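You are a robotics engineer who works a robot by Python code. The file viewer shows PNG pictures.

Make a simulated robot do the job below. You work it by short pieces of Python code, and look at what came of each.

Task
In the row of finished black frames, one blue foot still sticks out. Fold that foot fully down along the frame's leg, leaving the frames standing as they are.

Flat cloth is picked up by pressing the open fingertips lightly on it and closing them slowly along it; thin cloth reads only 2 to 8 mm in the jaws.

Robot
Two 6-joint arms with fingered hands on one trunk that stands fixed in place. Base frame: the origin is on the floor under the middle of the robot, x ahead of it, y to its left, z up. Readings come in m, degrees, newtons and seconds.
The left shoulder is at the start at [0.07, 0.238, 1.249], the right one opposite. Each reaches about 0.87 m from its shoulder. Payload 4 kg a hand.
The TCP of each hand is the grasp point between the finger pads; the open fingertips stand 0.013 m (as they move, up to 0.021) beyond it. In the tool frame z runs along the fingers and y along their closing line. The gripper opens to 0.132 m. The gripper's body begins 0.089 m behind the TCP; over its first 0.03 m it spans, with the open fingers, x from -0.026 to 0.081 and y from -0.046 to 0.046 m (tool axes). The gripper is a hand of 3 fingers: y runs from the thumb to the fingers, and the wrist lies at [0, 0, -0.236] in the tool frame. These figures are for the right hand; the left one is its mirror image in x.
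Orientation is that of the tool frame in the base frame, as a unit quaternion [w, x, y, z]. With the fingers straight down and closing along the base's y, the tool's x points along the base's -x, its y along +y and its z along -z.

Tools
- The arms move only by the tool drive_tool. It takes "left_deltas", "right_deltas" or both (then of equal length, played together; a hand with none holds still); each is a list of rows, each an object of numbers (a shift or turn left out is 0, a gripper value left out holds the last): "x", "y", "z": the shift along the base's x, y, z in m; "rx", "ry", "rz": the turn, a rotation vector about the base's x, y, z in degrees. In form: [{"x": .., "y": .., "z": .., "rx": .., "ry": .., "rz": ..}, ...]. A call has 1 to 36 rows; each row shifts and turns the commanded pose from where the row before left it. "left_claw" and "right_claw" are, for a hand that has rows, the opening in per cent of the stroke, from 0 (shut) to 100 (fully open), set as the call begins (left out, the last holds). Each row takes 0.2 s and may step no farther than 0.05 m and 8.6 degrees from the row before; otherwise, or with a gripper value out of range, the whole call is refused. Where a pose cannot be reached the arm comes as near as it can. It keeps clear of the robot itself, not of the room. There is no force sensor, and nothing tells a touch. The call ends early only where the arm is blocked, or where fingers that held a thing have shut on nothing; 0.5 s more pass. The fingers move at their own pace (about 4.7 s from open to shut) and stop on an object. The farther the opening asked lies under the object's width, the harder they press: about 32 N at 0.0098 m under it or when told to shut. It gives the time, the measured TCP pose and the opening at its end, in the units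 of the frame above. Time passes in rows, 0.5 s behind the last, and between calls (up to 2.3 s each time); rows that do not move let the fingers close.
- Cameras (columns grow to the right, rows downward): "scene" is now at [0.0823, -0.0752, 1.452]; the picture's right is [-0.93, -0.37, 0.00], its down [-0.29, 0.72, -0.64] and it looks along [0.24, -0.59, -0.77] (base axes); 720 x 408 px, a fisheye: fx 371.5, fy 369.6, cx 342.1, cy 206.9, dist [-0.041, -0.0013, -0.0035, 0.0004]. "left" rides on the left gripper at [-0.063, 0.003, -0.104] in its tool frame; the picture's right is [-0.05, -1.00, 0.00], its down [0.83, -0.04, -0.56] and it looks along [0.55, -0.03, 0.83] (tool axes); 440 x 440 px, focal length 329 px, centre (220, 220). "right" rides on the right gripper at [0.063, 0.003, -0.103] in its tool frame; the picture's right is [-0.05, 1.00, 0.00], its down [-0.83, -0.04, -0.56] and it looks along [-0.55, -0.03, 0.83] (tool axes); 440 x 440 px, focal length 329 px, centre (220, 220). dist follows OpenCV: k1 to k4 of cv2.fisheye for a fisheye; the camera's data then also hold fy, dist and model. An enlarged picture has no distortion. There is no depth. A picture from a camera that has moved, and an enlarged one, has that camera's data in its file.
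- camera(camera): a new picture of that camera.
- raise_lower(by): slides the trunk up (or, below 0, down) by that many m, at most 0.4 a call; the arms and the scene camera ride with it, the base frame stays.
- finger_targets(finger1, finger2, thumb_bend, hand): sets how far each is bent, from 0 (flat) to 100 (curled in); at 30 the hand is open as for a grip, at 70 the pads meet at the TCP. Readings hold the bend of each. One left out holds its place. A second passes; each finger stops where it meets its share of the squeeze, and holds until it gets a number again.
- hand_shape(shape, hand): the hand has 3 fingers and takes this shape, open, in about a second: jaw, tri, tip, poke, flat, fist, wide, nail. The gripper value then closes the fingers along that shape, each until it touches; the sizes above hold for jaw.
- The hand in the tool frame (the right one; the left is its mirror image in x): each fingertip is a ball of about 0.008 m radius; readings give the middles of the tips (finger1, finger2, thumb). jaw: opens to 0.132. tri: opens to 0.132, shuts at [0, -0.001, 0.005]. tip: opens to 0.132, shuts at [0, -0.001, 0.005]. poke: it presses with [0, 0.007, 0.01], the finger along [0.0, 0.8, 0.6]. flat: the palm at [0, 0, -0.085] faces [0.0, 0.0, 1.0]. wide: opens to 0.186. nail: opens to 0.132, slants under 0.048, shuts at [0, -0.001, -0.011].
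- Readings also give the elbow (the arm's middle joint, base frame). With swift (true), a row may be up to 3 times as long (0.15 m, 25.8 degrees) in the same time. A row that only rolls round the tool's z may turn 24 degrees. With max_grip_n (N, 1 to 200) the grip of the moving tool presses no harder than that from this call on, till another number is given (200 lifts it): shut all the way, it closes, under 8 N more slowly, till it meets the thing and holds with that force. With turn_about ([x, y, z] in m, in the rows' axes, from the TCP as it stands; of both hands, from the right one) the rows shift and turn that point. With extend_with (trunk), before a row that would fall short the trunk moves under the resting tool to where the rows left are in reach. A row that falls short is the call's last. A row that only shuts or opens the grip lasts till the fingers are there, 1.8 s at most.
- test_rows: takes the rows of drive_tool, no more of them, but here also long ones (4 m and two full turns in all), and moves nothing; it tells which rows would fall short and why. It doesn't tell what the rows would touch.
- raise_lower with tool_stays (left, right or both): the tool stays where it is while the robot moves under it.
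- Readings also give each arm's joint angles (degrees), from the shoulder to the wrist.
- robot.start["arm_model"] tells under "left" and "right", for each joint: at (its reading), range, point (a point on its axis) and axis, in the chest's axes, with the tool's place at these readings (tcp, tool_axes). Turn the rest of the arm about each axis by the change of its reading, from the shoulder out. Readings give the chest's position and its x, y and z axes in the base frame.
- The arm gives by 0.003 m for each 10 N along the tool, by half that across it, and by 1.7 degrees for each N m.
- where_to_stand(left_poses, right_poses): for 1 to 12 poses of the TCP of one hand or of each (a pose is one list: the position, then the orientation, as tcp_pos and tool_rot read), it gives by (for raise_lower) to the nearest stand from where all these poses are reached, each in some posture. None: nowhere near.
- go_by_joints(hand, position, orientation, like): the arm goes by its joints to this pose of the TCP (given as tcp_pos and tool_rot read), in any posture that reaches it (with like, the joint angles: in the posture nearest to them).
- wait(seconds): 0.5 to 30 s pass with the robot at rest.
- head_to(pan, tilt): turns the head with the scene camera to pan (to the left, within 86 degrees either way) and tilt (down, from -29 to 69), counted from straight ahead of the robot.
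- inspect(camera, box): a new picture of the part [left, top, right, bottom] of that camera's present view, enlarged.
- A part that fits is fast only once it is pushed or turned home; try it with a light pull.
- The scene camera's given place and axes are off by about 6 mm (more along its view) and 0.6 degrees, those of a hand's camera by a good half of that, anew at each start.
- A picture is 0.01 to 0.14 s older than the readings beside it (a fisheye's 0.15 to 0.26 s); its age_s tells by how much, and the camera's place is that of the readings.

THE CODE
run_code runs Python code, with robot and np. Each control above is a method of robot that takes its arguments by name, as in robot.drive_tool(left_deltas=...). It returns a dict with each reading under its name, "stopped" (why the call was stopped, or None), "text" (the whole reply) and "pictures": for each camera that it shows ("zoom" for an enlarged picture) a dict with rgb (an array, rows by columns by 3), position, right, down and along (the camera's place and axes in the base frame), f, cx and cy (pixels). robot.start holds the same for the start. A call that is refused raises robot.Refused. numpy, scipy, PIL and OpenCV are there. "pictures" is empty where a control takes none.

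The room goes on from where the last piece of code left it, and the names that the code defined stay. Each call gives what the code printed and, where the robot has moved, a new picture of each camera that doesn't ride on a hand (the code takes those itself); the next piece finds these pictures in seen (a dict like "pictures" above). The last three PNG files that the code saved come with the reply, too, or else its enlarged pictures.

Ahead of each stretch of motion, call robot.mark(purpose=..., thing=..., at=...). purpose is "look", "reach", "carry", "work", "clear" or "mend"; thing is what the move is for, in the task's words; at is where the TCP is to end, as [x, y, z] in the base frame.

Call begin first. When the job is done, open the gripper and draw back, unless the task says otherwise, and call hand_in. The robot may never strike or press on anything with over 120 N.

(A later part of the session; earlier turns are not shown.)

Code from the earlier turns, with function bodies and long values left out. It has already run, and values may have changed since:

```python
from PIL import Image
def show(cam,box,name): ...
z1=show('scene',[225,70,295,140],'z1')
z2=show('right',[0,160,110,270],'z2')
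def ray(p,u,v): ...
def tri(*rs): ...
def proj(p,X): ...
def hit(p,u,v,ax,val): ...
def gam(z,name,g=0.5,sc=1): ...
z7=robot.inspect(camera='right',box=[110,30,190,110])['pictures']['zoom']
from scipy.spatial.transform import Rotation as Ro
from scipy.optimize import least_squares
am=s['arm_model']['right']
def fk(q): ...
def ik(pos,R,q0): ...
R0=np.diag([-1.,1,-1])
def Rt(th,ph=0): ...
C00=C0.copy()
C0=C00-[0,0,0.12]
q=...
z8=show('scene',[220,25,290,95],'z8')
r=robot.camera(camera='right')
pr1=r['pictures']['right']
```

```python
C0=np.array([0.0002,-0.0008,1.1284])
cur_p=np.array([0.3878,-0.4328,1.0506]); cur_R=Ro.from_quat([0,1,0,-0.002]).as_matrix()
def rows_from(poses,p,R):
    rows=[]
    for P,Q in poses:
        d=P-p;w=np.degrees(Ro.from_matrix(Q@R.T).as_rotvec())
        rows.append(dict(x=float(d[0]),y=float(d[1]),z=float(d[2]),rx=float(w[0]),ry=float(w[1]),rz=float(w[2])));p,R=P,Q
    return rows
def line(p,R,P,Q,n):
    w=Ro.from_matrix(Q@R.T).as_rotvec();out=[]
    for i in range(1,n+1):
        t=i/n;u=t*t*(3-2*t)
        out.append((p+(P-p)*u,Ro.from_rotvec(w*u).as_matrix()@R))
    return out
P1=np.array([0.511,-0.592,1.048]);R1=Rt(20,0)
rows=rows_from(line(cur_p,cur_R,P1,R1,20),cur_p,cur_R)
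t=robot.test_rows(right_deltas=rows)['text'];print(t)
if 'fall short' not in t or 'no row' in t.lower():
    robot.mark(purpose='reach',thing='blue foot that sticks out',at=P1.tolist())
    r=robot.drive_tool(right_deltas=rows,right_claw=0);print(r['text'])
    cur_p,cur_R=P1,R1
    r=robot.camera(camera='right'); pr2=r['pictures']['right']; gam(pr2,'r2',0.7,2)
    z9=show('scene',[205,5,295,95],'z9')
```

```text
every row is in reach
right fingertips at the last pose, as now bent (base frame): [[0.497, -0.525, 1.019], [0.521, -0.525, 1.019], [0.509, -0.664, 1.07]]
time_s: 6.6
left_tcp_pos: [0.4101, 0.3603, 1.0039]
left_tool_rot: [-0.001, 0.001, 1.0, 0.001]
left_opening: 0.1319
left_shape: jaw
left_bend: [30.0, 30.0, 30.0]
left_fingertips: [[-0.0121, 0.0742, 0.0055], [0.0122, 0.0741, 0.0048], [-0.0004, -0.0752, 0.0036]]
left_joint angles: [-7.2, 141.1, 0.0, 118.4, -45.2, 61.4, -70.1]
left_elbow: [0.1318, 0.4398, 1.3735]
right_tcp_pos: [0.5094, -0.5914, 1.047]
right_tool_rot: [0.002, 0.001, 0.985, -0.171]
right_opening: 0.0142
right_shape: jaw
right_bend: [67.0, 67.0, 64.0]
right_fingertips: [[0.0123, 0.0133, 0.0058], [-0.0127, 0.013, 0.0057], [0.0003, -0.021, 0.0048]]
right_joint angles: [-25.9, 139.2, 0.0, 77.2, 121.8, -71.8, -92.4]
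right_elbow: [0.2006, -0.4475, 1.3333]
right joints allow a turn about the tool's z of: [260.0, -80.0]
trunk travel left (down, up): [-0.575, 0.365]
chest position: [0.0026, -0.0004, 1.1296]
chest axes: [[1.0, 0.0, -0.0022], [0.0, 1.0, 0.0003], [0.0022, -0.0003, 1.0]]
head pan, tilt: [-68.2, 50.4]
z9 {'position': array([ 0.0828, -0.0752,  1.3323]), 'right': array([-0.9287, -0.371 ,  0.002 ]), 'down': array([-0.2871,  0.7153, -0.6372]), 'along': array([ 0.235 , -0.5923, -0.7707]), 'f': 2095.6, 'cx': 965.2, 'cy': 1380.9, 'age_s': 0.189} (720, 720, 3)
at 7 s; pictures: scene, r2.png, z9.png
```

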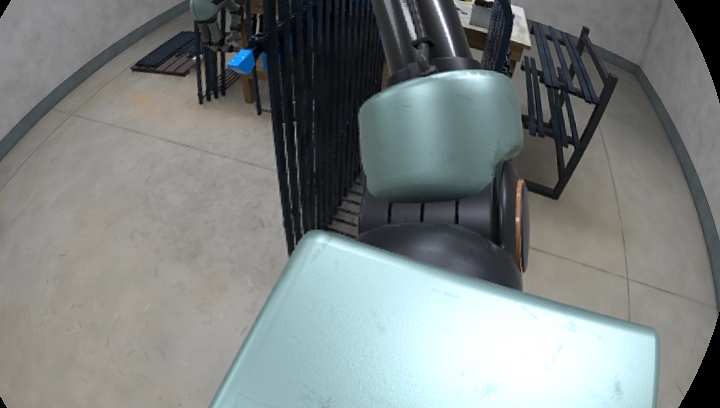

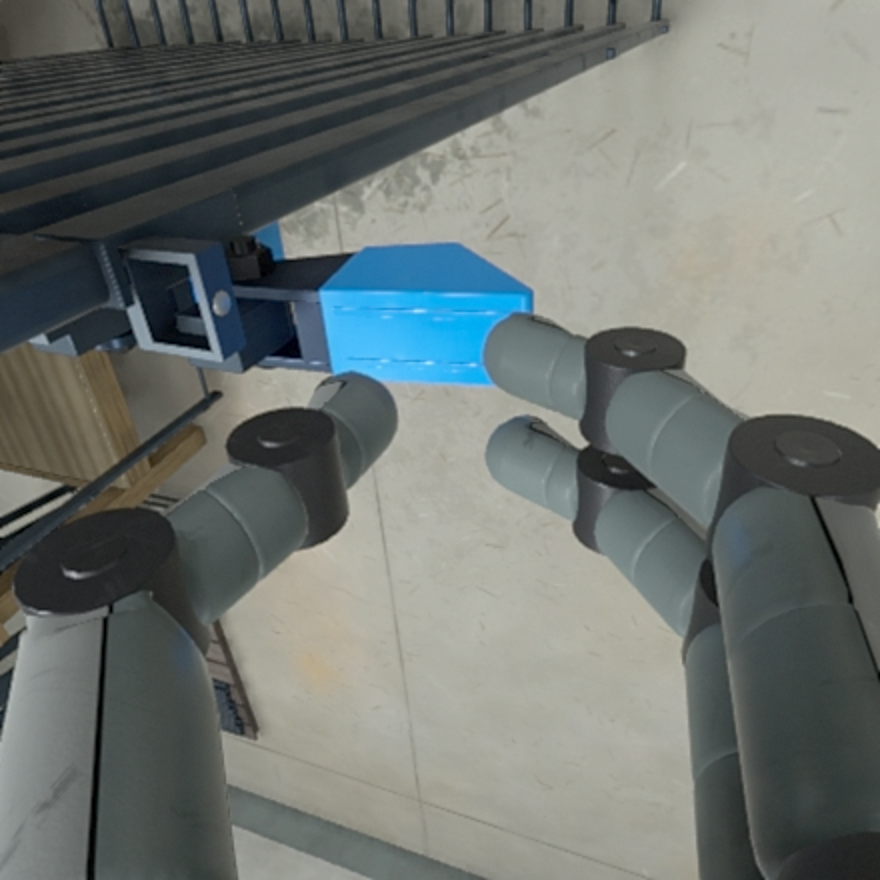

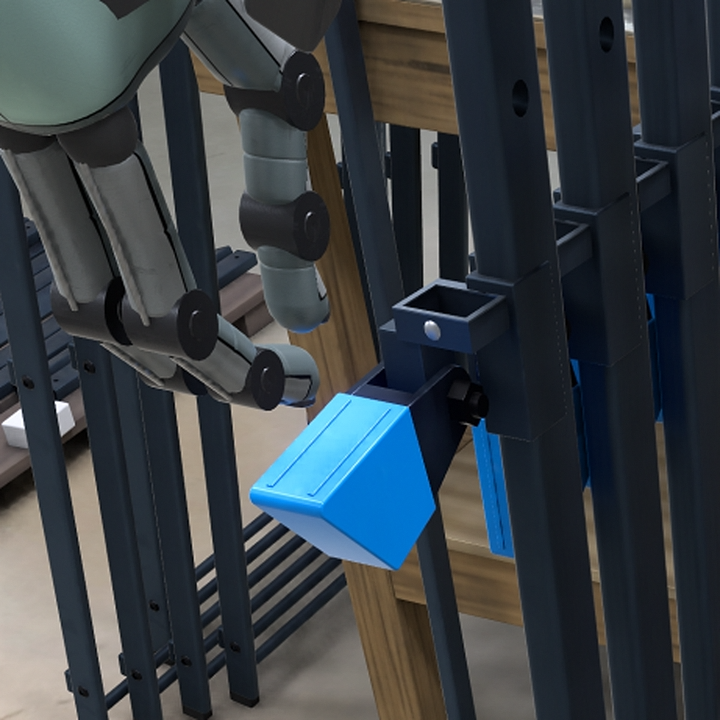

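```python
r=robot.camera(camera='right'); pr3=r['pictures']['right']; gam(pr3,'r3',0.7,2); print(r['text'])
z10=robot.inspect(camera='right',box=[90,70,280,260])['pictures']['zoom'];gam(z10,'z10',0.6,2.5)
z11=show('scene',[205,5,295,95],'z11')
```

```text
taken
z11 {'position': array([ 0.0828, -0.0752,  1.3323]), 'right': array([-0.9287, -0.371 ,  0.002 ]), 'down': array([-0.2871,  0.7153, -0.6372]), 'along': array([ 0.235 , -0.5923, -0.7707]), 'f': 2095.6, 'cx': 965.2, 'cy': 1380.9, 'age_s': 0.189} (720, 720, 3)
at 7 s; pictures: r3.png, z10.png, z11.png
```

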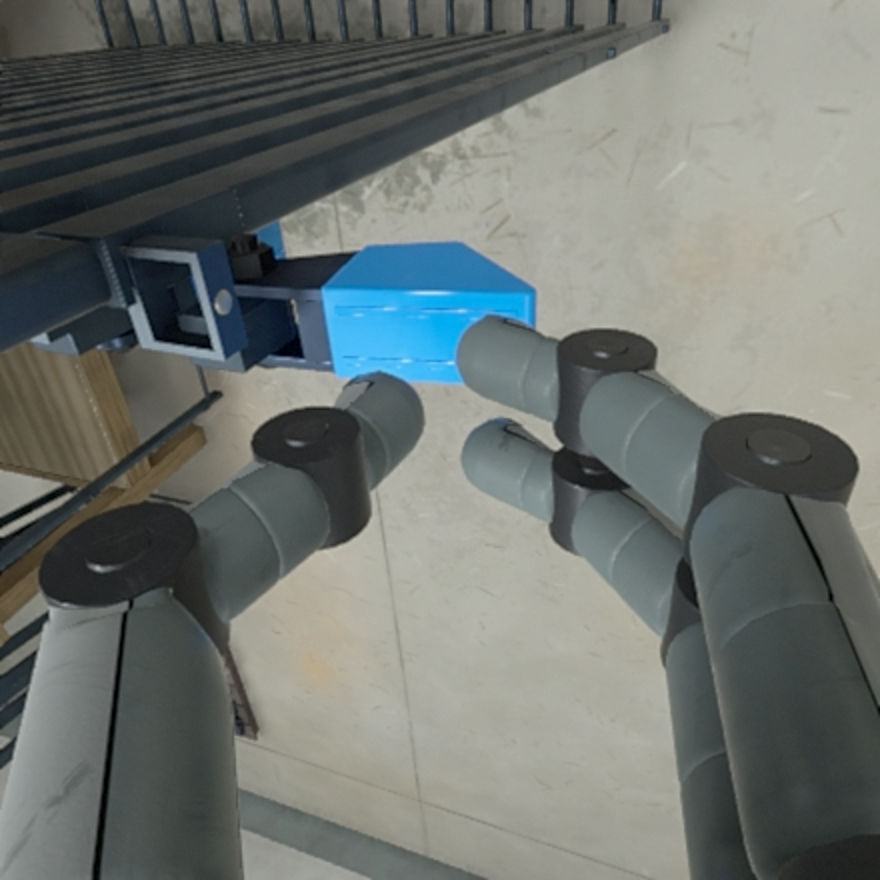

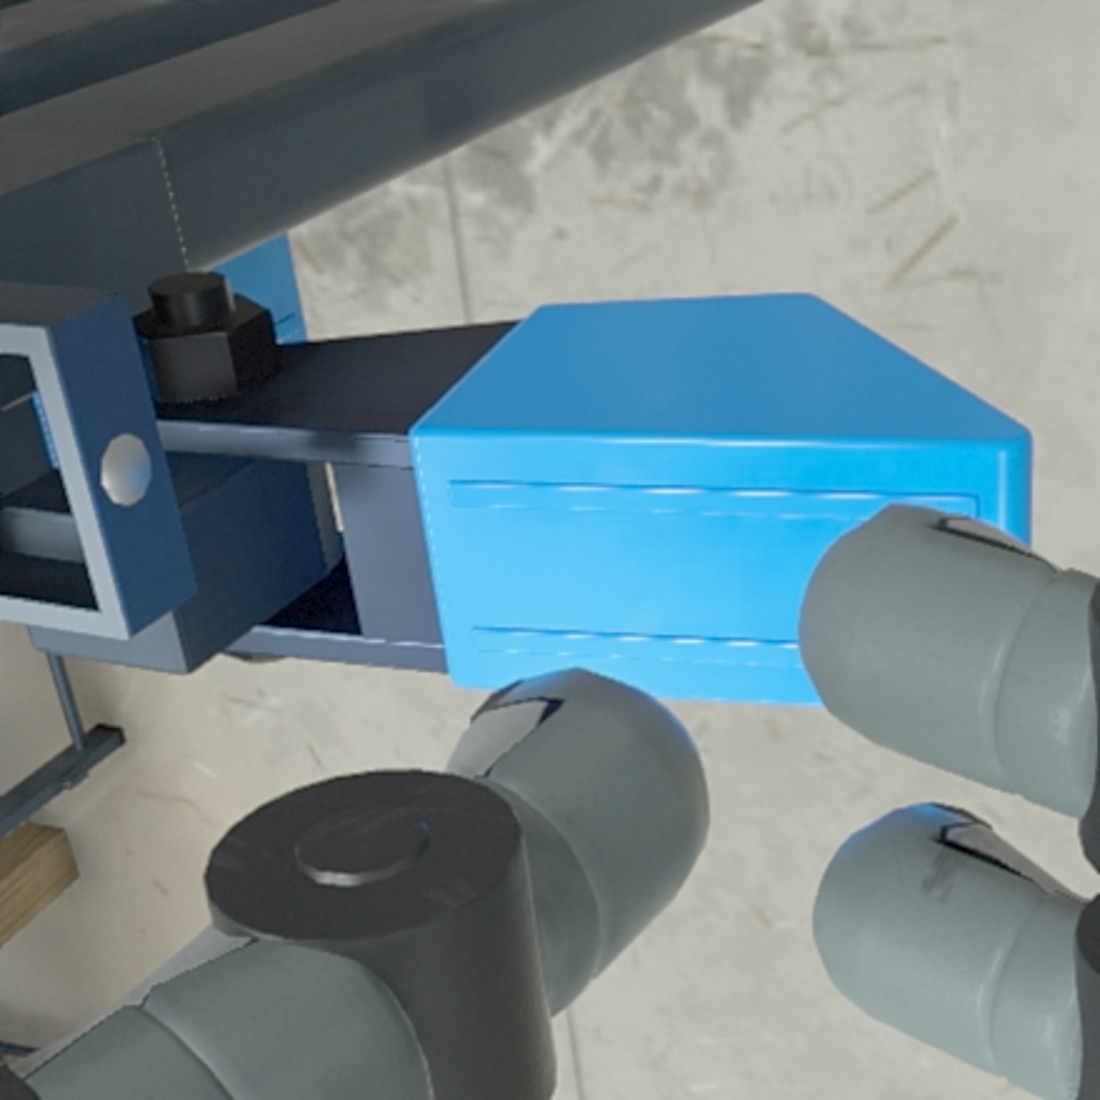

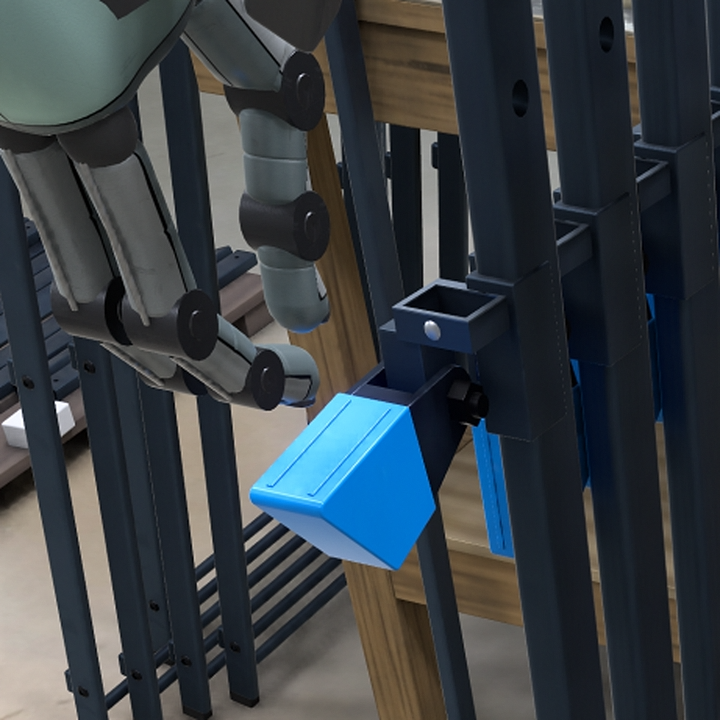

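```python
def h(u,v): return ray(z10,u/2.5,v/2.5)
print(z10['position'])
for k,a,b in [('tipTop',(1030,435),(320,514)),('tipBot',(815,294),(398,571)),('baseTop',(411,432),(408,407)),('baseBot',(543,306),(435,506)),('baseTop+x',(453,686),(338,393)),('bolt',(190,287),(479,406)),('rivet',(126,470),(432,330)),('sleeve',(157,140),(529,439)),('brk-x',(46,325),(469,322)),('brk+x',(128,638),(392,308)),('foot2',(287,232),(520,559))]:
    X,e=tri(h(*a),ray(z9,*b));print(k,X,np.round(e,4))
print('hand only tip',tri(h(1030,435),ray(z2,325,251)))
print('foot2 hand only',tri(h(287,234),ray(z2,46,171)))
# calibration with fingertips
Rm=Ro.from_quat([0.001,0.985,-0.171,0.002]).as_matrix();Pm=np.array([0.5094,-0.5914,1.047])
for t in [[0.0123, 0.0133, 0.0058], [-0.0127, 0.013, 0.0057], [0.0003, -0.021, 0.0048]]:
    X=Pm+Rm@np.array(t);print(X,proj(z9,X),2*proj(pr2,X))
for t in [[0.012,0.008,0.005],[-0.012,0.008,0.005],[0,-0.009,0.004]]:
    X=Pm+Rm@np.array(t);print(X,2.5*proj(z10,X))
```

```text
[ 0.4482 -0.5535  1.1429]
tipTop [ 0.5055 -0.5856  0.9974] [0.0007 0.0007]
tipBot [ 0.5057 -0.6163  0.962 ] [0.0017 0.0017]
baseTop [ 0.5042 -0.6375  1.0081] [0.002 0.002]
baseBot [ 0.5049 -0.6421  0.9721] [0.0021 0.0021]
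baseTop+x [ 0.5283 -0.6358  1.0096] [0.0011 0.0011]
bolt [ 0.4968 -0.666   0.9966] [0.0023 0.0023]
rivet [ 0.5017 -0.654   1.0258] [0.0026 0.0026]
sleeve [ 0.4876 -0.6783  0.981 ] [0.0027 0.0027]
brk-x [ 0.4889 -0.6561  1.029 ] [0.0031 0.0031]
brk+x [ 0.5136 -0.6523  1.0318] [0.0021 0.0021]
foot2 [ 0.5166 -0.7065  0.9176] [0.0005 0.0005]
hand only tip (array([ 0.5121, -0.5868,  0.9861]), [np.float64(0.0017028798657346363), np.float64(0.0017028798657346817)])
foot2 hand only (array([ 0.5103, -0.6869,  0.9416]), [np.float64(0.0025770850001121583), np.float64(0.002577085000112224)])
[ 0.4972 -0.5808  1.037 ] [301.3202 399.3827] [509.8462 324.7673]
[ 0.5222 -0.5811  1.0373] [230.5914 383.2548] [507.687  441.1585]
[ 0.5091 -0.6128  1.0496] [316.6315 305.095 ] [328.4452 394.5994]
[ 0.4974 -0.5855  1.0395] [875.186  549.2625]
[ 0.5214 -0.5856  1.0396] [881.3673 873.1562]
[ 0.5094 -0.6012  1.0463] [616.8322 739.5436]
at 7 s; pictures: none, as the robot has not moved
```

```python
print(robot.test_rows(right_deltas=[dict(x=0)])['text'])
r=robot.camera(camera='scene');print({k:v for k,v in r.items() if k!='pictures'})
z12=show('scene',[215,20,270,75],'z12')
gam(z12,'z12',0.7,1.5)
z13=robot.inspect(camera='right',box=[160,140,290,270])['pictures']['zoom'];gam(z13,'z13',0.6,2)
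```

```text
every row is in reach
right fingertips at the last pose, as now bent (base frame): [[0.497, -0.588, 1.042], [0.521, -0.588, 1.042], [0.509, -0.607, 1.049]]
{'stopped': None, 'text': 'taken', 'taken': ''}
z12 {'position': array([ 0.0828, -0.0752,  1.3323]), 'right': array([-0.9287, -0.371 ,  0.002 ]), 'down': array([-0.2871,  0.7153, -0.6372]), 'along': array([ 0.235 , -0.5923, -0.7707]), 'f': 2685.9, 'cx': 1175.9, 'cy': 1666.1, 'age_s': 0.189} (720, 720, 3)
at 7 s; pictures: scene, z12.png, z13.png
```

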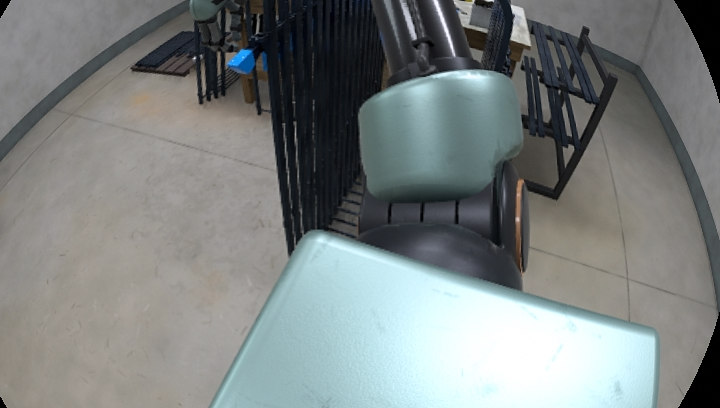

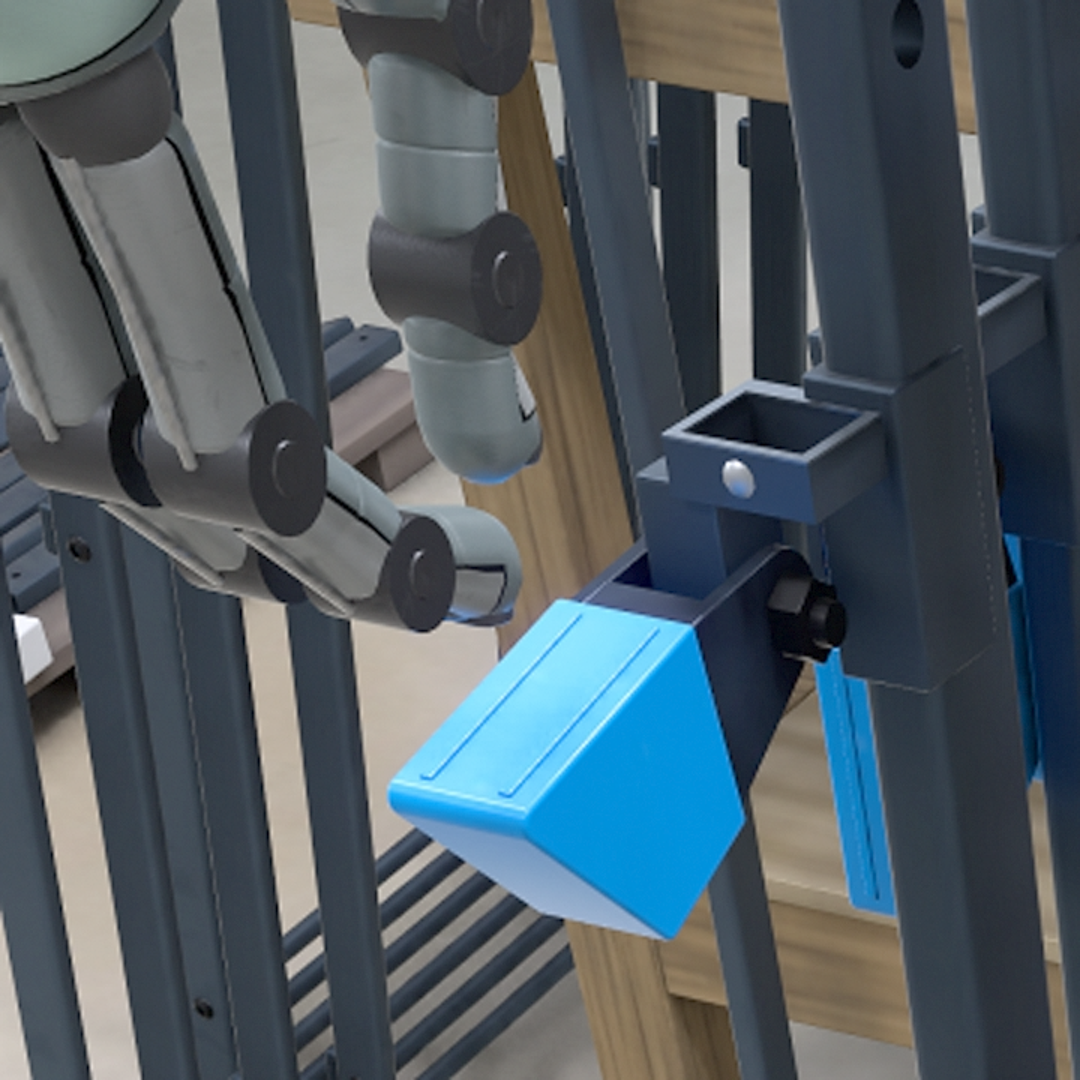

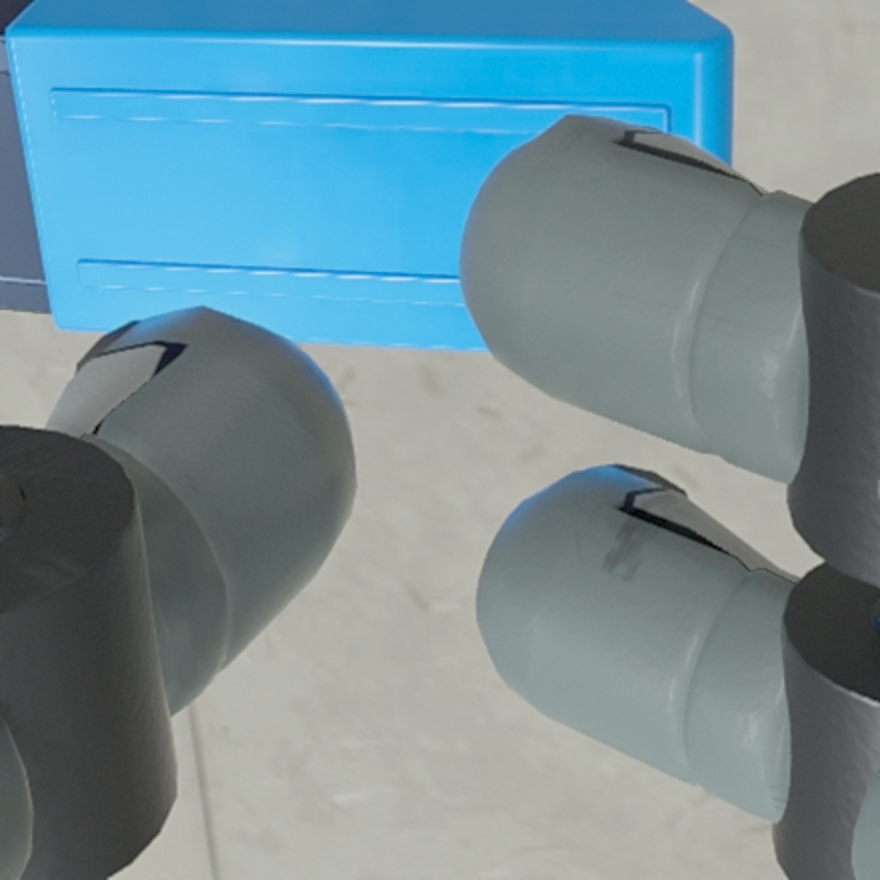

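```python
obs={ # name: list of (cam type, picture, u, v, sigma px)
'tipTop':[('h',z10,1030/2.5,435/2.5,2),('s',z9,320,514,2),('s',z1,270,453,2.5),('s',z8,239,433,2.5),('h',z2,325,251,3)],
'tipTop+x':[('s',z1,190.5,433,2.5),('s',z8,149,412,2.5),('h',z2,351,329,3),('s',z9,250,495,2)],
'tipBot':[('h',z10,815/2.5,294/2.5,2),('s',z9,398,571,2),('s',z1,351,496,2.5),('s',z8,335,508,2.5)],
'baseTop':[('h',z10,411/2.5,432/2.5,2),('s',z9,408,407,2),('s',z1,366,321,2.5)],
'baseBot':[('h',z10,543/2.5,306/2.5,2),('s',z9,435,506,2),('s',z1,394,422,2.5)],
'baseTop+x':[('h',z10,453/2.5,686/2.5,2),('s',z9,338,393,2),('s',z1,286,303,2.5),('s',z8,261,281,2.5)],
'bolt':[('h',z10,190/2.5,287/2.5,2),('s',z9,479,406,2),('s',z1,444,306,2.5),('s',z8,445,296,2.5)],
'rivet':[('h',z10,126/2.5,470/2.5,2),('s',z9,432,330,2),('s',z1,393,237,2.5)],
'sleeve':[('h',z10,157/2.5,140/2.5,2),('s',z9,529,439,2),('s',z1,501,338,2.5),('s',z8,511,342,2.5)],
'brk+x':[('h',z10,128/2.5,638/2.5,2),('s',z9,392,308,2),('s',z1,348,211,2.5)],
'floor':[('h',z7,645/2,343/2,4),('h',pr3,668/2,20/2,1.5),('h',pr1,326/2,135/2,1.5)],
'f1':[('h',z13,300,132,10),('s',z12,468/1.5,565/1.5,8)],
'f2':[('h',z13,302,300,10)],
'th':[('h',z13,107,230,10),('s',z12,478/1.5,428/1.5,8)],
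}
known={'f1':[0.497,-0.5872,1.0417],'f2':[0.521,-0.5872,1.0417],'th':[0.509,-0.6078,1.0493]}
names=[k for k in obs if k not in known]
def corr(p,c):
    M=np.c_[p['right'],p['down'],p['along']];M2=M@Ro.from_rotvec(c[3:]).as_matrix()
    q=dict(p);q['position']=p['position']+M@c[:3];q['right'],q['down'],q['along']=M2.T;return q
def res(x):
    c={'s':x[:6],'h':x[6:12]};X=dict(zip(names,x[12:].reshape(-1,3)));X.update(known)
    o=list(x[:3]/0.005)+list(x[3:6]/0.008)+list(x[6:9]/0.003)+list(x[9:12]/0.005)+[X['floor'][2]/0.005]
    for k,l in obs.items():
        for t,p,u,v,sg in l: o+=list((proj(corr(p,c[t]),X[k])-[u,v])/sg)
    return np.array(o)
x0=np.r_[np.zeros(12),np.concatenate([tri(*[ray(p,u,v) for t,p,u,v,sg in obs[k]])[0] for k in names])]
sol=least_squares(res,x0,x_scale=0.001);cs,ch=sol.x[:6],sol.x[6:12];print(cs,ch,np.sqrt(np.mean(sol.fun**2)))
sd=np.sqrt(np.diag(np.linalg.inv(sol.jac.T@sol.jac)))
PT=dict(zip(names,sol.x[12:].reshape(-1,3)))
for k,e in zip(names,sd[12:].reshape(-1,3)):print(k,PT[k],e)
# neighbour foot and leg lean
xs=PT['baseTop+x'][0]
q=corr(z12,cs)
print('foot2 +x edge',hit(q,814/1.5,665/1.5,0,xs),hit(q,853/1.5,906/1.5,0,xs))
xl=PT['sleeve'][0]+0.002
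print('leg edge',hit(q,860/1.5,10/1.5,0,xl),hit(q,903/1.5,380/1.5,0,xl),hit(q,928/1.5,700/1.5,0,xl),hit(q,963/1.5,1075/1.5,0,xl))
```

```text
[ 0.0003 -0.0008  0.0081  0.0027  0.0031 -0.0012] [-0.0041 -0.0028 -0.0065  0.0017 -0.0074  0.0009] 0.5718243564514921
tipTop [ 0.5027 -0.59    0.9955] [0.0012 0.001  0.0014]
tipTop+x [ 0.5273 -0.5888  0.9969] [0.0019 0.0019 0.0018]
tipBot [ 0.5029 -0.6214  0.96  ] [0.0012 0.0012 0.0015]
baseTop [ 0.5031 -0.6455  1.0039] [0.0013 0.0014 0.0017]
baseBot [ 0.5028 -0.649   0.9683] [0.0013 0.0014 0.0017]
baseTop+x [ 0.5291 -0.6451  1.0044] [0.0014 0.0015 0.0017]
bolt [ 0.4941 -0.6732  0.9945] [0.0013 0.0016 0.0017]
rivet [ 0.5013 -0.6638  1.0211] [0.0014 0.0018 0.0018]
sleeve [ 0.4843 -0.6851  0.9791] [0.0012 0.0016 0.0016]
brk+x [ 0.5155 -0.6645  1.0256] [0.0016 0.002  0.002 ]
floor [ 0.4846 -0.632  -0.0001] [0.0045 0.0049 0.0049]
foot2 +x edge [ 0.5291 -0.7157  0.9612] [ 0.5291 -0.7144  0.9135]
leg edge [ 0.4863 -0.699   1.0832] [ 0.4863 -0.6951  1.0276] [ 0.4863 -0.6875  0.9754] [ 0.4863 -0.6793  0.9058]
at 7 s; pictures: none, as the robot has not moved
```

```python
qs=corr(z12,cs);qh=corr(pr3,ch)
KN={}
for k,a,b in [('f_d',(610,350),(420,572)),('f_m',(780,447),(285,467)),('t_d',(305,432),(503,280)),('t_m',(118,548),(492,20))]:
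    X,e=tri(ray(qh,a[0]/2,a[1]/2),ray(qs,b[0]/1.5,b[1]/1.5));KN[k]=Rm.T@(X-Pm);print(k,KN[k],np.round(e,4))
H=np.array([0.516,-0.674,0.9945]);OFF=0.0134
TH=np.array([0,-0.0155,0.004]);F1=np.array([0.012,0.005,0.004]);F2=np.array([-0.012,0.005,0.004])
def frame(a):
    a=np.radians(a);return np.array([0,np.cos(a),-np.sin(a)]),np.array([0,np.sin(a),np.cos(a)])
def tilt(a):
    u=np.clip((a-12)/(86-12),0,1);u=u*u*(3-2*u)
    return Rt(20+30*u,8*u)
def pose(a,gap=0,rr=0.061):
    e,n=frame(a);R=tilt(a)
    lead=max((R@TH-R@F)@n for F in (TH,F1,F2))
    return H+e*rr+n*(OFF+0.008+lead+gap)-R@TH,R
q=np.array([-25.9, 139.2, 0.0, 77.2, 121.8, -71.8, -92.4])
for a in (8,20,35,50,65,80,86,90):
    P,R=pose(a);q,er=ik(P,R,q);e,n=frame(a)
    cl={k:round(float((P+R@v-H)@n-OFF-0.0105),4) for k,v in KN.items()}
    print(a,P,q.round(0),cl,'t_m',P+R@KN['t_m'],'cam',P+R@np.array([0.063,0.003,-0.103]))
```

```text
f_d [ 0.0191  0.0234 -0.0109] [0.0001 0.0001]
f_m [ 0.0201  0.0372 -0.0419] [0.0004 0.0004]
t_d [ 0.0105 -0.0265 -0.0177] [0. 0.]
t_m [ 0.0134 -0.044  -0.0471] [0. 0.]
8 [ 0.516  -0.5941  1.0099] [-31. 139.   0.  77. 122. -67. -91.] {'f_d': 0.0082, 'f_m': 0.0357, 't_d': 0.0253, 't_m': 0.0576} t_m [ 0.5026 -0.6194  1.0692] cam [ 0.453  -0.556   1.1056]
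20 [ 0.516  -0.5933  0.9923] [-32. 139.   0.  79. 120. -65. -88.] {'f_d': 0.012, 'f_m': 0.0428, 't_d': 0.0197, 't_m': 0.0494} t_m [ 0.5023 -0.6176  1.052 ] cam [ 0.4526 -0.5536  1.0871]
35 [ 0.5161 -0.5961  0.9736] [-33. 139.   0.  85. 110. -61. -79.] {'f_d': 0.0172, 'f_m': 0.0498, 't_d': 0.0172, 't_m': 0.0437} t_m [ 0.5007 -0.6141  1.035 ] cam [ 0.4502 -0.5469  1.062 ]
50 [ 0.5164 -0.6035  0.9558] [-35. 139.  -0.  90.  96. -59. -64.] {'f_d': 0.0207, 'f_m': 0.0541, 't_d': 0.0153, 't_m': 0.0392} t_m [ 0.4984 -0.6118  1.0185] cam [ 0.4476 -0.5411  1.033 ]
65 [ 0.5169 -0.6149  0.9404] [-39. 140.   0.  93.  84. -60. -51.] {'f_d': 0.0244, 'f_m': 0.0582, 't_d': 0.0133, 't_m': 0.0343} t_m [ 0.4963 -0.6137  1.0029] cam [ 0.4462 -0.5411  1.0047]
80 [ 0.5173 -0.6292  0.9291] [-43. 140.   0.  93.  77. -60. -43.] {'f_d': 0.0296, 'f_m': 0.0633, 't_d': 0.0103, 't_m': 0.0266} t_m [ 0.4952 -0.6221  0.9907] cam [ 0.446  -0.549   0.9845]
86 [ 0.5173 -0.6354  0.9259] [-44. 140.  -0.  93.  76. -60. -43.] {'f_d': 0.0322, 'f_m': 0.0654, 't_d': 0.0085, 't_m': 0.0219} t_m [ 0.4951 -0.6276  0.9874] cam [ 0.446  -0.5545  0.9804]
90 [ 0.5173 -0.6396  0.9243] [-44. 139.  -0.  92.  76. -60. -43.] {'f_d': 0.0339, 'f_m': 0.0665, 't_d': 0.0071, 't_m': 0.0183} t_m [ 0.4951 -0.6318  0.9858] cam [ 0.446  -0.5587  0.9788]
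at 7 s; pictures: none, as the robot has not moved
```

```python
Pc,Rc=pose(8)
us=np.cumsum([0.06,0.13,0.17,0.17,0.15,0.13,0.10,0.09])
poses=[(cur_p+(Pc-cur_p)*np.array([min(1,u*1.25),u,u]),Rc) for u in us]
angs=list(8+np.cumsum([2.6]+[2.8]*22+[2.4,1.8,1.1,0.5]))
poses+=[pose(a) for a in angs];print(len(poses),angs[-1])
rows=rows_from(poses,cur_p,cur_R)
t=robot.test_rows(right_deltas=rows)['text'];print(t)
assert t.startswith('every row')
robot.mark(purpose='work',thing='blue foot: fold it down along the leg',at=poses[-1][0].tolist())
r=robot.drive_tool(right_deltas=rows);print(r['text']);rd=r
cur_p,cur_R=poses[-1];print(cur_p)
pr4=robot.camera(camera='right')['pictures']['right']; gam(pr4,'r4',0.6,2)
z14=show('scene',[225,25,295,95],'z14');gam(z14,'z14',0.65,1.5)
```

```text
35 77.99999999999997
every row is in reach
right fingertips at the last pose, as now bent (base frame): [[0.505, -0.628, 0.921], [0.529, -0.627, 0.925], [0.515, -0.64, 0.939]]
time_s: 15.2
left_tcp_pos: [0.41, 0.3604, 1.0039]
left_tool_rot: [-0.001, 0.001, 1.0, 0.001]
left_opening: 0.1319
left_shape: jaw
left_bend: [30.0, 30.0, 30.0]
left_fingertips: [[-0.0121, 0.0742, 0.0055], [0.0122, 0.0741, 0.0048], [-0.0004, -0.0752, 0.0036]]
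left_joint angles: [-7.2, 141.1, 0.0, 118.5, -45.3, 61.4, -70.1]
left_elbow: [0.1318, 0.4398, 1.3735]
right_tcp_pos: [0.516, -0.6278, 0.9301]
right_tool_rot: [0.062, 0.024, 0.908, -0.414]
right_opening: 0.0
right_shape: jaw
right_bend: [72.0, 72.0, 73.0]
right_fingertips: [[0.0117, 0.0039, 0.0057], [-0.0121, 0.0028, 0.0055], [0.0, -0.0053, 0.0]]
right_joint angles: [-41.0, 139.0, 0.0, 95.2, 75.8, -61.4, -43.6]
right_elbow: [0.254, -0.4477, 1.2928]
right joints allow a turn about the tool's z of: [210.0, -120.0]
trunk travel left (down, up): [-0.575, 0.365]
chest position: [0.0026, -0.0003, 1.1296]
chest axes: [[1.0, 0.0, -0.0022], [0.0, 1.0, 0.0002], [0.0022, -0.0002, 1.0]]
head pan, tilt: [-68.2, 50.4]
[ 0.5172 -0.6272  0.9303]
z14 {'position': array([ 0.0828, -0.075 ,  1.3323]), 'right': array([-0.9287, -0.3709,  0.0019]), 'down': array([-0.287 ,  0.7152, -0.6373]), 'along': array([ 0.235 , -0.5924, -0.7706]), 'f': 2685.9, 'cx': 1025.9, 'cy': 1546.1, 'age_s': 0.19} (720, 720, 3)
at 15 s; pictures: scene, r4.png, z14.png
```

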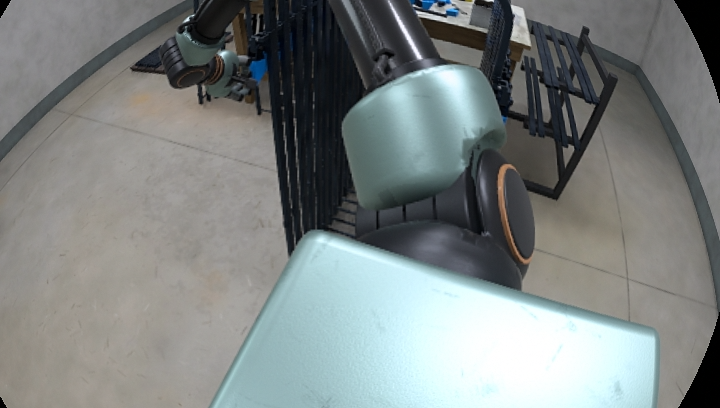

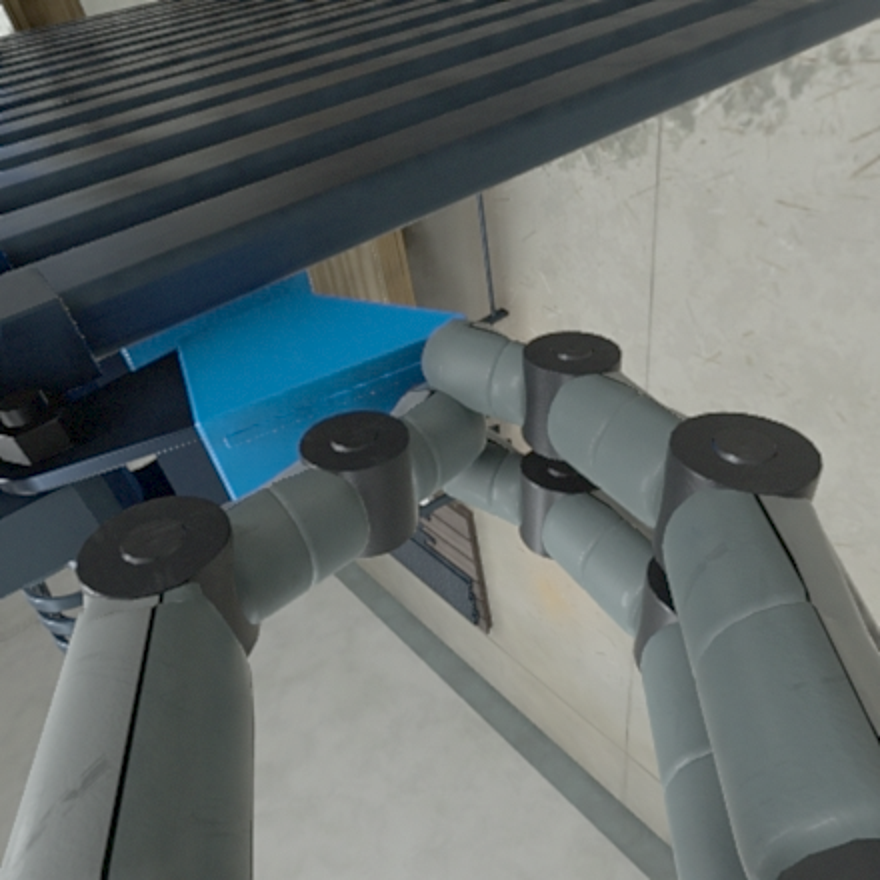

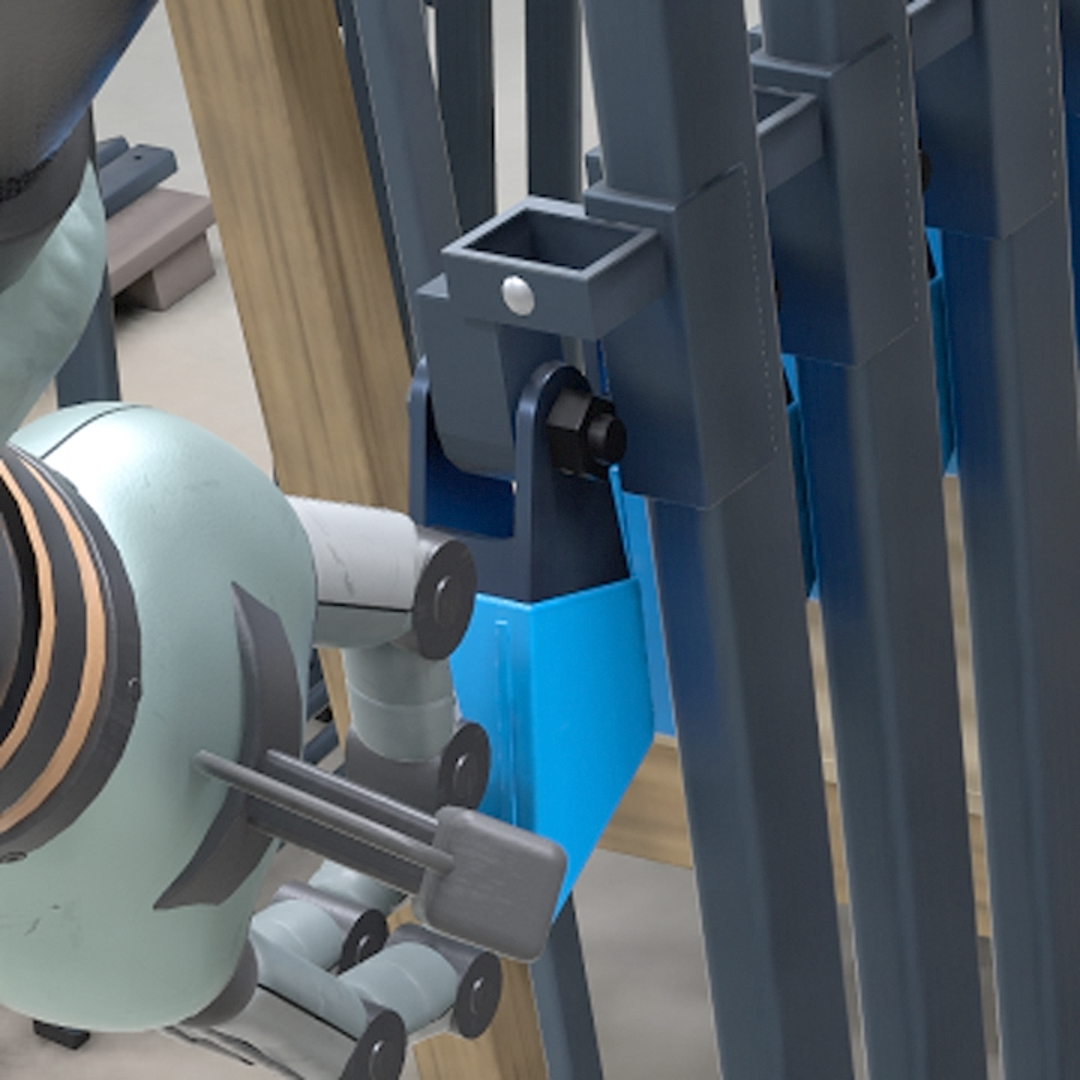

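```python
def rot(X,da): return H+Ro.from_rotvec([-np.radians(da),0,0]).as_matrix()@(X-H)
def fit(l):
    f=lambda x:np.concatenate([proj(p,rot(PT[k],x[0]))*sc-np.array(uv) for k,p,sc,uv in l])
    r=least_squares(f,[60.]);return 8.3+r.x[0],r.fun.round(1)
q14=corr(z14,cs);q4=corr(pr4,ch)
for k in('rivet','bolt','sleeve','brk+x'):print(k,proj(q14,PT[k])*1.5,proj(q4,PT[k])*2)
print(fit([('baseTop',q14,1.5,(530,603)),('baseBot',q14,1.5,(638,578)),('tipBot',q14,1.5,(655,738))]))
print(fit([('baseTop',q4,2,(198,424)),('baseBot',q4,2,(178,348)),('tipTop',q4,2,(465,314)),('baseTop+x',q4,2,(233,499))]))
print('foot edge',hit(q14,530/1.5,603/1.5,0,0.503),hit(q14,535/1.5,825/1.5,0,0.503))
# leg lean from hand camera: silhouette edge (+x,+y corner)
for x in (0.500,0.504):
    a,b=hit(q4,130/2,345/2,0,x),hit(q4,870/2,22/2,0,x);print(a,b,np.degrees(np.arctan2(b[1]-a[1],a[2]-b[2])))
print('lean',np.degrees(np.arctan2(PT['floor'][1]-PT['sleeve'][1]+0.002,PT['sleeve'][2])))
def ang_from_tips(rd):
    w,x,y,z=rd['right_tool_rot'];R=Ro.from_quat([x,y,z,w]).as_matrix()
    for t in rd['right_fingertips']:
        X=np.array(rd['right_tcp_pos'])+R@np.array(t);d=X-H;rr=np.hypot(d[1],d[2])
        print(X,round(np.degrees(np.arctan2(-d[2],d[1])+np.arcsin((OFF+.008)/rr)),1),round(np.sqrt(rr**2-(OFF+.008)**2),4))
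ang_from_tips(rd)
```

```text
rivet [513.4341 299.8466] [-119.4554  540.8025]
bolt [606.1552 440.5636] [ 15.8658 401.1238]
sleeve [703.4048 507.6227] [ 56.2064 297.4454]
brk+x [437.4184 256.6316] [-92.2569 611.164 ]
(np.float64(74.44356521572116), array([-1.7,  1.8, -0.9,  0.9, -2.4, -3.1]))
(np.float64(75.68399869828586), array([ -2.5,  -6. ,  -3.2, -11.7,  -0.4,  -3.1,  13.5,  19.5]))
foot edge [ 0.503  -0.6544  0.9724] [ 0.503  -0.643   0.9361]
[ 0.5    -0.688   0.9708] [ 0.5    -0.6709  0.6673] 3.2102213608555195
[ 0.504  -0.6972  0.9693] [ 0.504  -0.6791  0.6461] 3.2102213608555052
lean 3.221004307974351
[ 0.5053 -0.6296  0.9219] 73.1 0.0823
[ 0.5288 -0.63    0.926 ] 72.5 0.0785
[ 0.5155 -0.6313  0.9341] 71.5 0.0708
at 15 s; pictures: none, as the robot has not moved
```

```python
def about(das): 
    return [(rot(cur_p,da),Ro.from_rotvec([-np.radians(da),0,0]).as_matrix()@cur_R) for da in das]
poses=about(np.cumsum([1.0,2.0,2.4,2.4,2.0,1.6,1.1,0.7,0.3]))
rows=rows_from(poses,cur_p,cur_R)
t=robot.test_rows(right_deltas=rows)['text'];print(t)
assert t.startswith('every row')
robot.mark(purpose='work',thing='blue foot: fold it fully down along the leg',at=poses[-1][0].tolist())
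r=robot.drive_tool(right_deltas=rows);rd=r
print({k:v for k,v in r.items() if k.startswith('right') or k=='stopped'})
cur_p,cur_R=poses[-1];print(cur_p);ang_from_tips(rd)
pr5=robot.camera(camera='right')['pictures']['right']; gam(pr5,'r5',0.6,2)
z15=show('scene',[225,25,295,95],'z15');gam(z15,'z15',0.65,1.5)
```

```text
every row is in reach
right fingertips at the last pose, as now bent (base frame): [[0.505, -0.647, 0.915], [0.528, -0.647, 0.918], [0.515, -0.646, 0.926]]
{'stopped': None, 'right_tcp_pos': [0.5174, -0.6441, 0.9219], 'right_tool_rot': [0.066, 0.018, 0.854, -0.516], 'right_opening': 0.0, 'right_shape': 'jaw', 'right_bend': [74.0, 74.0, 75.0], 'right_fingertips': [[0.0123, 0.0, 0.0026], [-0.0118, -0.0004, 0.0028], [-0.0001, 0.0002, -0.0009]], 'right_joint angles': [-49.8, 142.8, 0.0, 94.6, 65.1, -67.6, -31.5], 'right_elbow': [0.2817, -0.4319, 1.2717], "right joints allow a turn about the tool's z of": [200.0, -140.0]}
[ 0.5172 -0.6435  0.9211]
[ 0.5055 -0.6469  0.9191] 85.7 0.0772
[ 0.5293 -0.6463  0.9225] 85.1 0.0741
[ 0.5174 -0.6432  0.9222] 82.7 0.0757
z15 {'position': array([ 0.083 , -0.0748,  1.3323]), 'right': array([-0.9286, -0.371 ,  0.0022]), 'down': array([-0.2871,  0.7151, -0.6373]), 'along': array([ 0.2349, -0.5925, -0.7706]), 'f': 2685.9, 'cx': 1025.9, 'cy': 1546.1, 'age_s': 0.196} (720, 720, 3)
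at 17 s; pictures: scene, r5.png, z15.png
```

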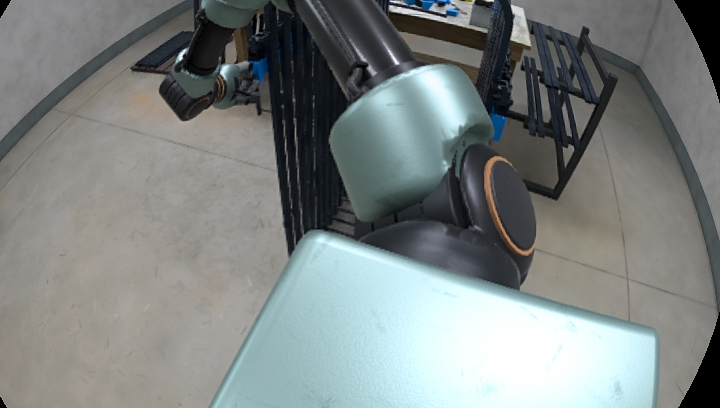

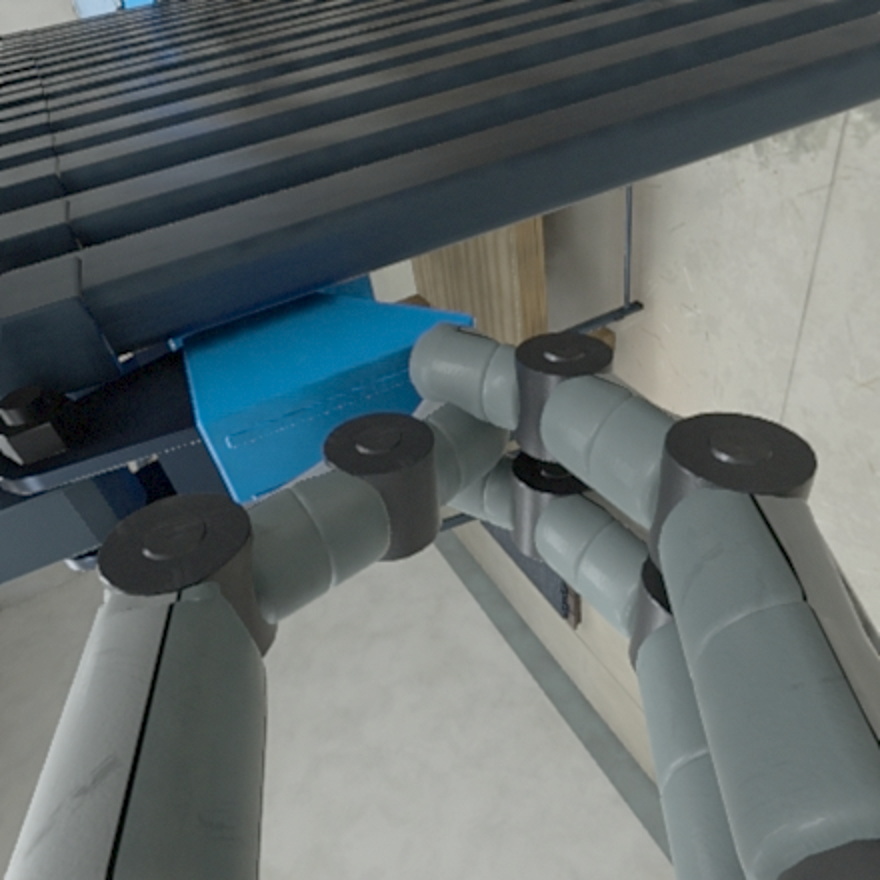

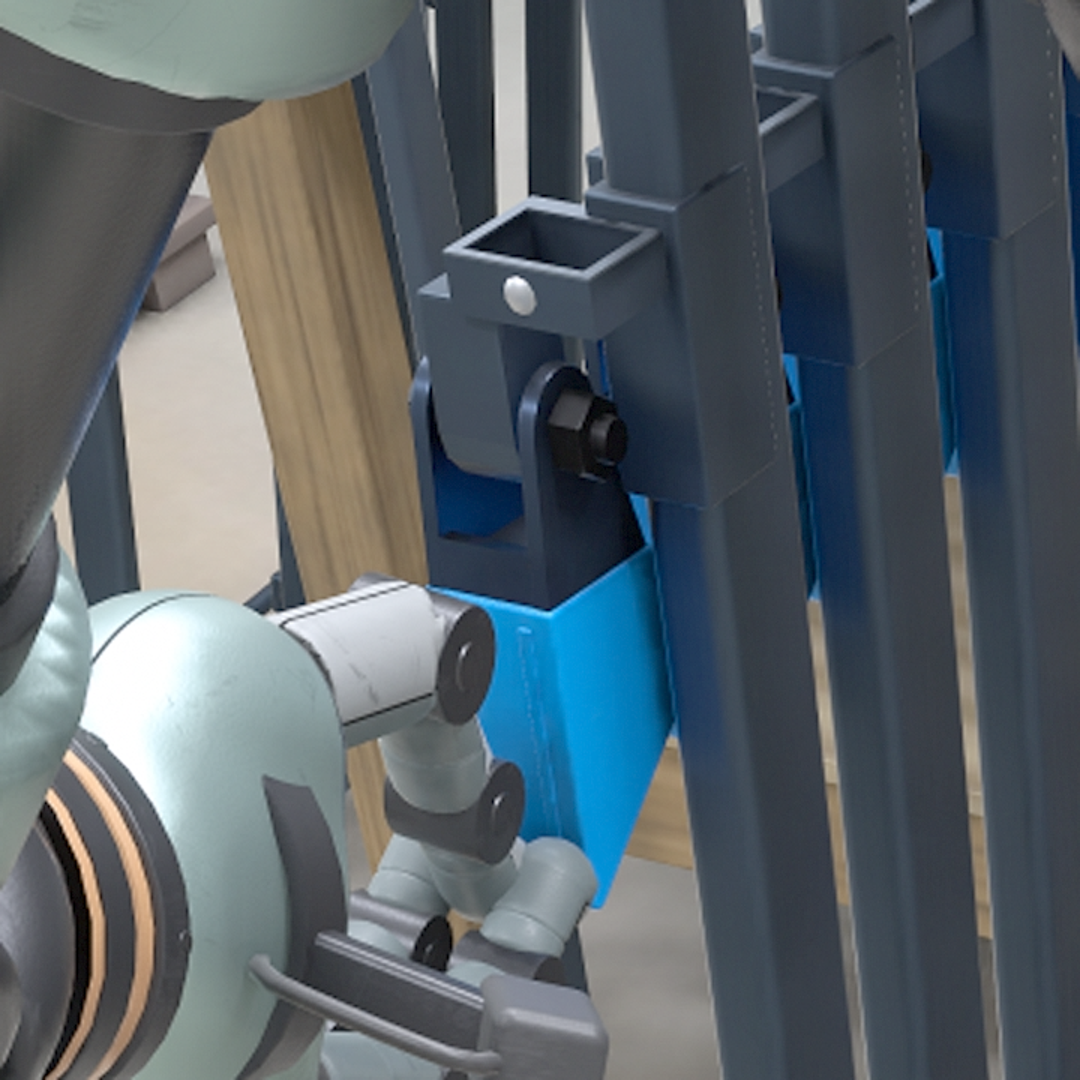

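```python
q15=corr(z15,cs);q5=corr(pr5,ch)
print(fit([('baseTop',q15,1.5,(550,612)),('baseBot',q15,1.5,(652,544)),('tipTop',q15,1.5,(598,908))]))
print(fit([('baseTop',q5,2,(199,424)),('baseBot',q5,2,(184,348)),('tipTop',q5,2,(474,319)),('baseTop+x',q5,2,(237,502)),('tipBot',q5,2,(322,292))]))
def lean(p,sc,a,b,x):
    A,B=hit(p,a[0]/sc,a[1]/sc,0,x),hit(p,b[0]/sc,b[1]/sc,0,x);return A,B,np.degrees(np.arctan2(B[1]-A[1],A[2]-B[2]))
print('foot edge',lean(q15,1.5,(550,612),(594,905),0.503))
print('rib',lean(q15,1.5,(531,632),(558,830),0.508))
print('leg S',lean(q15,1.5,(650,505),(720,1075),0.502))
print('leg H',lean(q5,2,(125,348),(878,102),0.502))
z16=robot.inspect(camera='right',box=[60,100,260,300])['pictures']['zoom'];gam(z16,'z16',0.55,2.5)
gam(z15,'z15b',0.65,1)
Image.open('z15b.png').crop((260,330,520,640)).resize((1040,1240),Image.BICUBIC).save('z15b.png')
```

```text
(np.float64(86.57495343033624), array([-1.3, -0.4,  1.6, -1.2, -1.4, -1. ]))
(np.float64(85.14314056106987), array([ -7.4,   2.5,  -1.9,  -8.8,  -2.3,   4.7,   6.7,  24.9, -20.9,
         0.4]))
foot edge (array([ 0.503 , -0.6594,  0.9683]), array([ 0.503 , -0.6557,  0.9129]), np.float64(3.7587830876466164))
rib (array([ 0.508 , -0.6595,  0.9635]), array([ 0.508 , -0.656 ,  0.9269]), np.float64(5.487369484880552))
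leg S (array([ 0.502 , -0.6944,  0.972 ]), array([ 0.502 , -0.6856,  0.8587]), np.float64(4.450719979773943))
leg H (array([ 0.502, -0.698,  0.976]), array([ 0.502 , -0.6806,  0.7598]), np.float64(4.617808592219992))
at 17 s; pictures: z16.png, z15b.png
```

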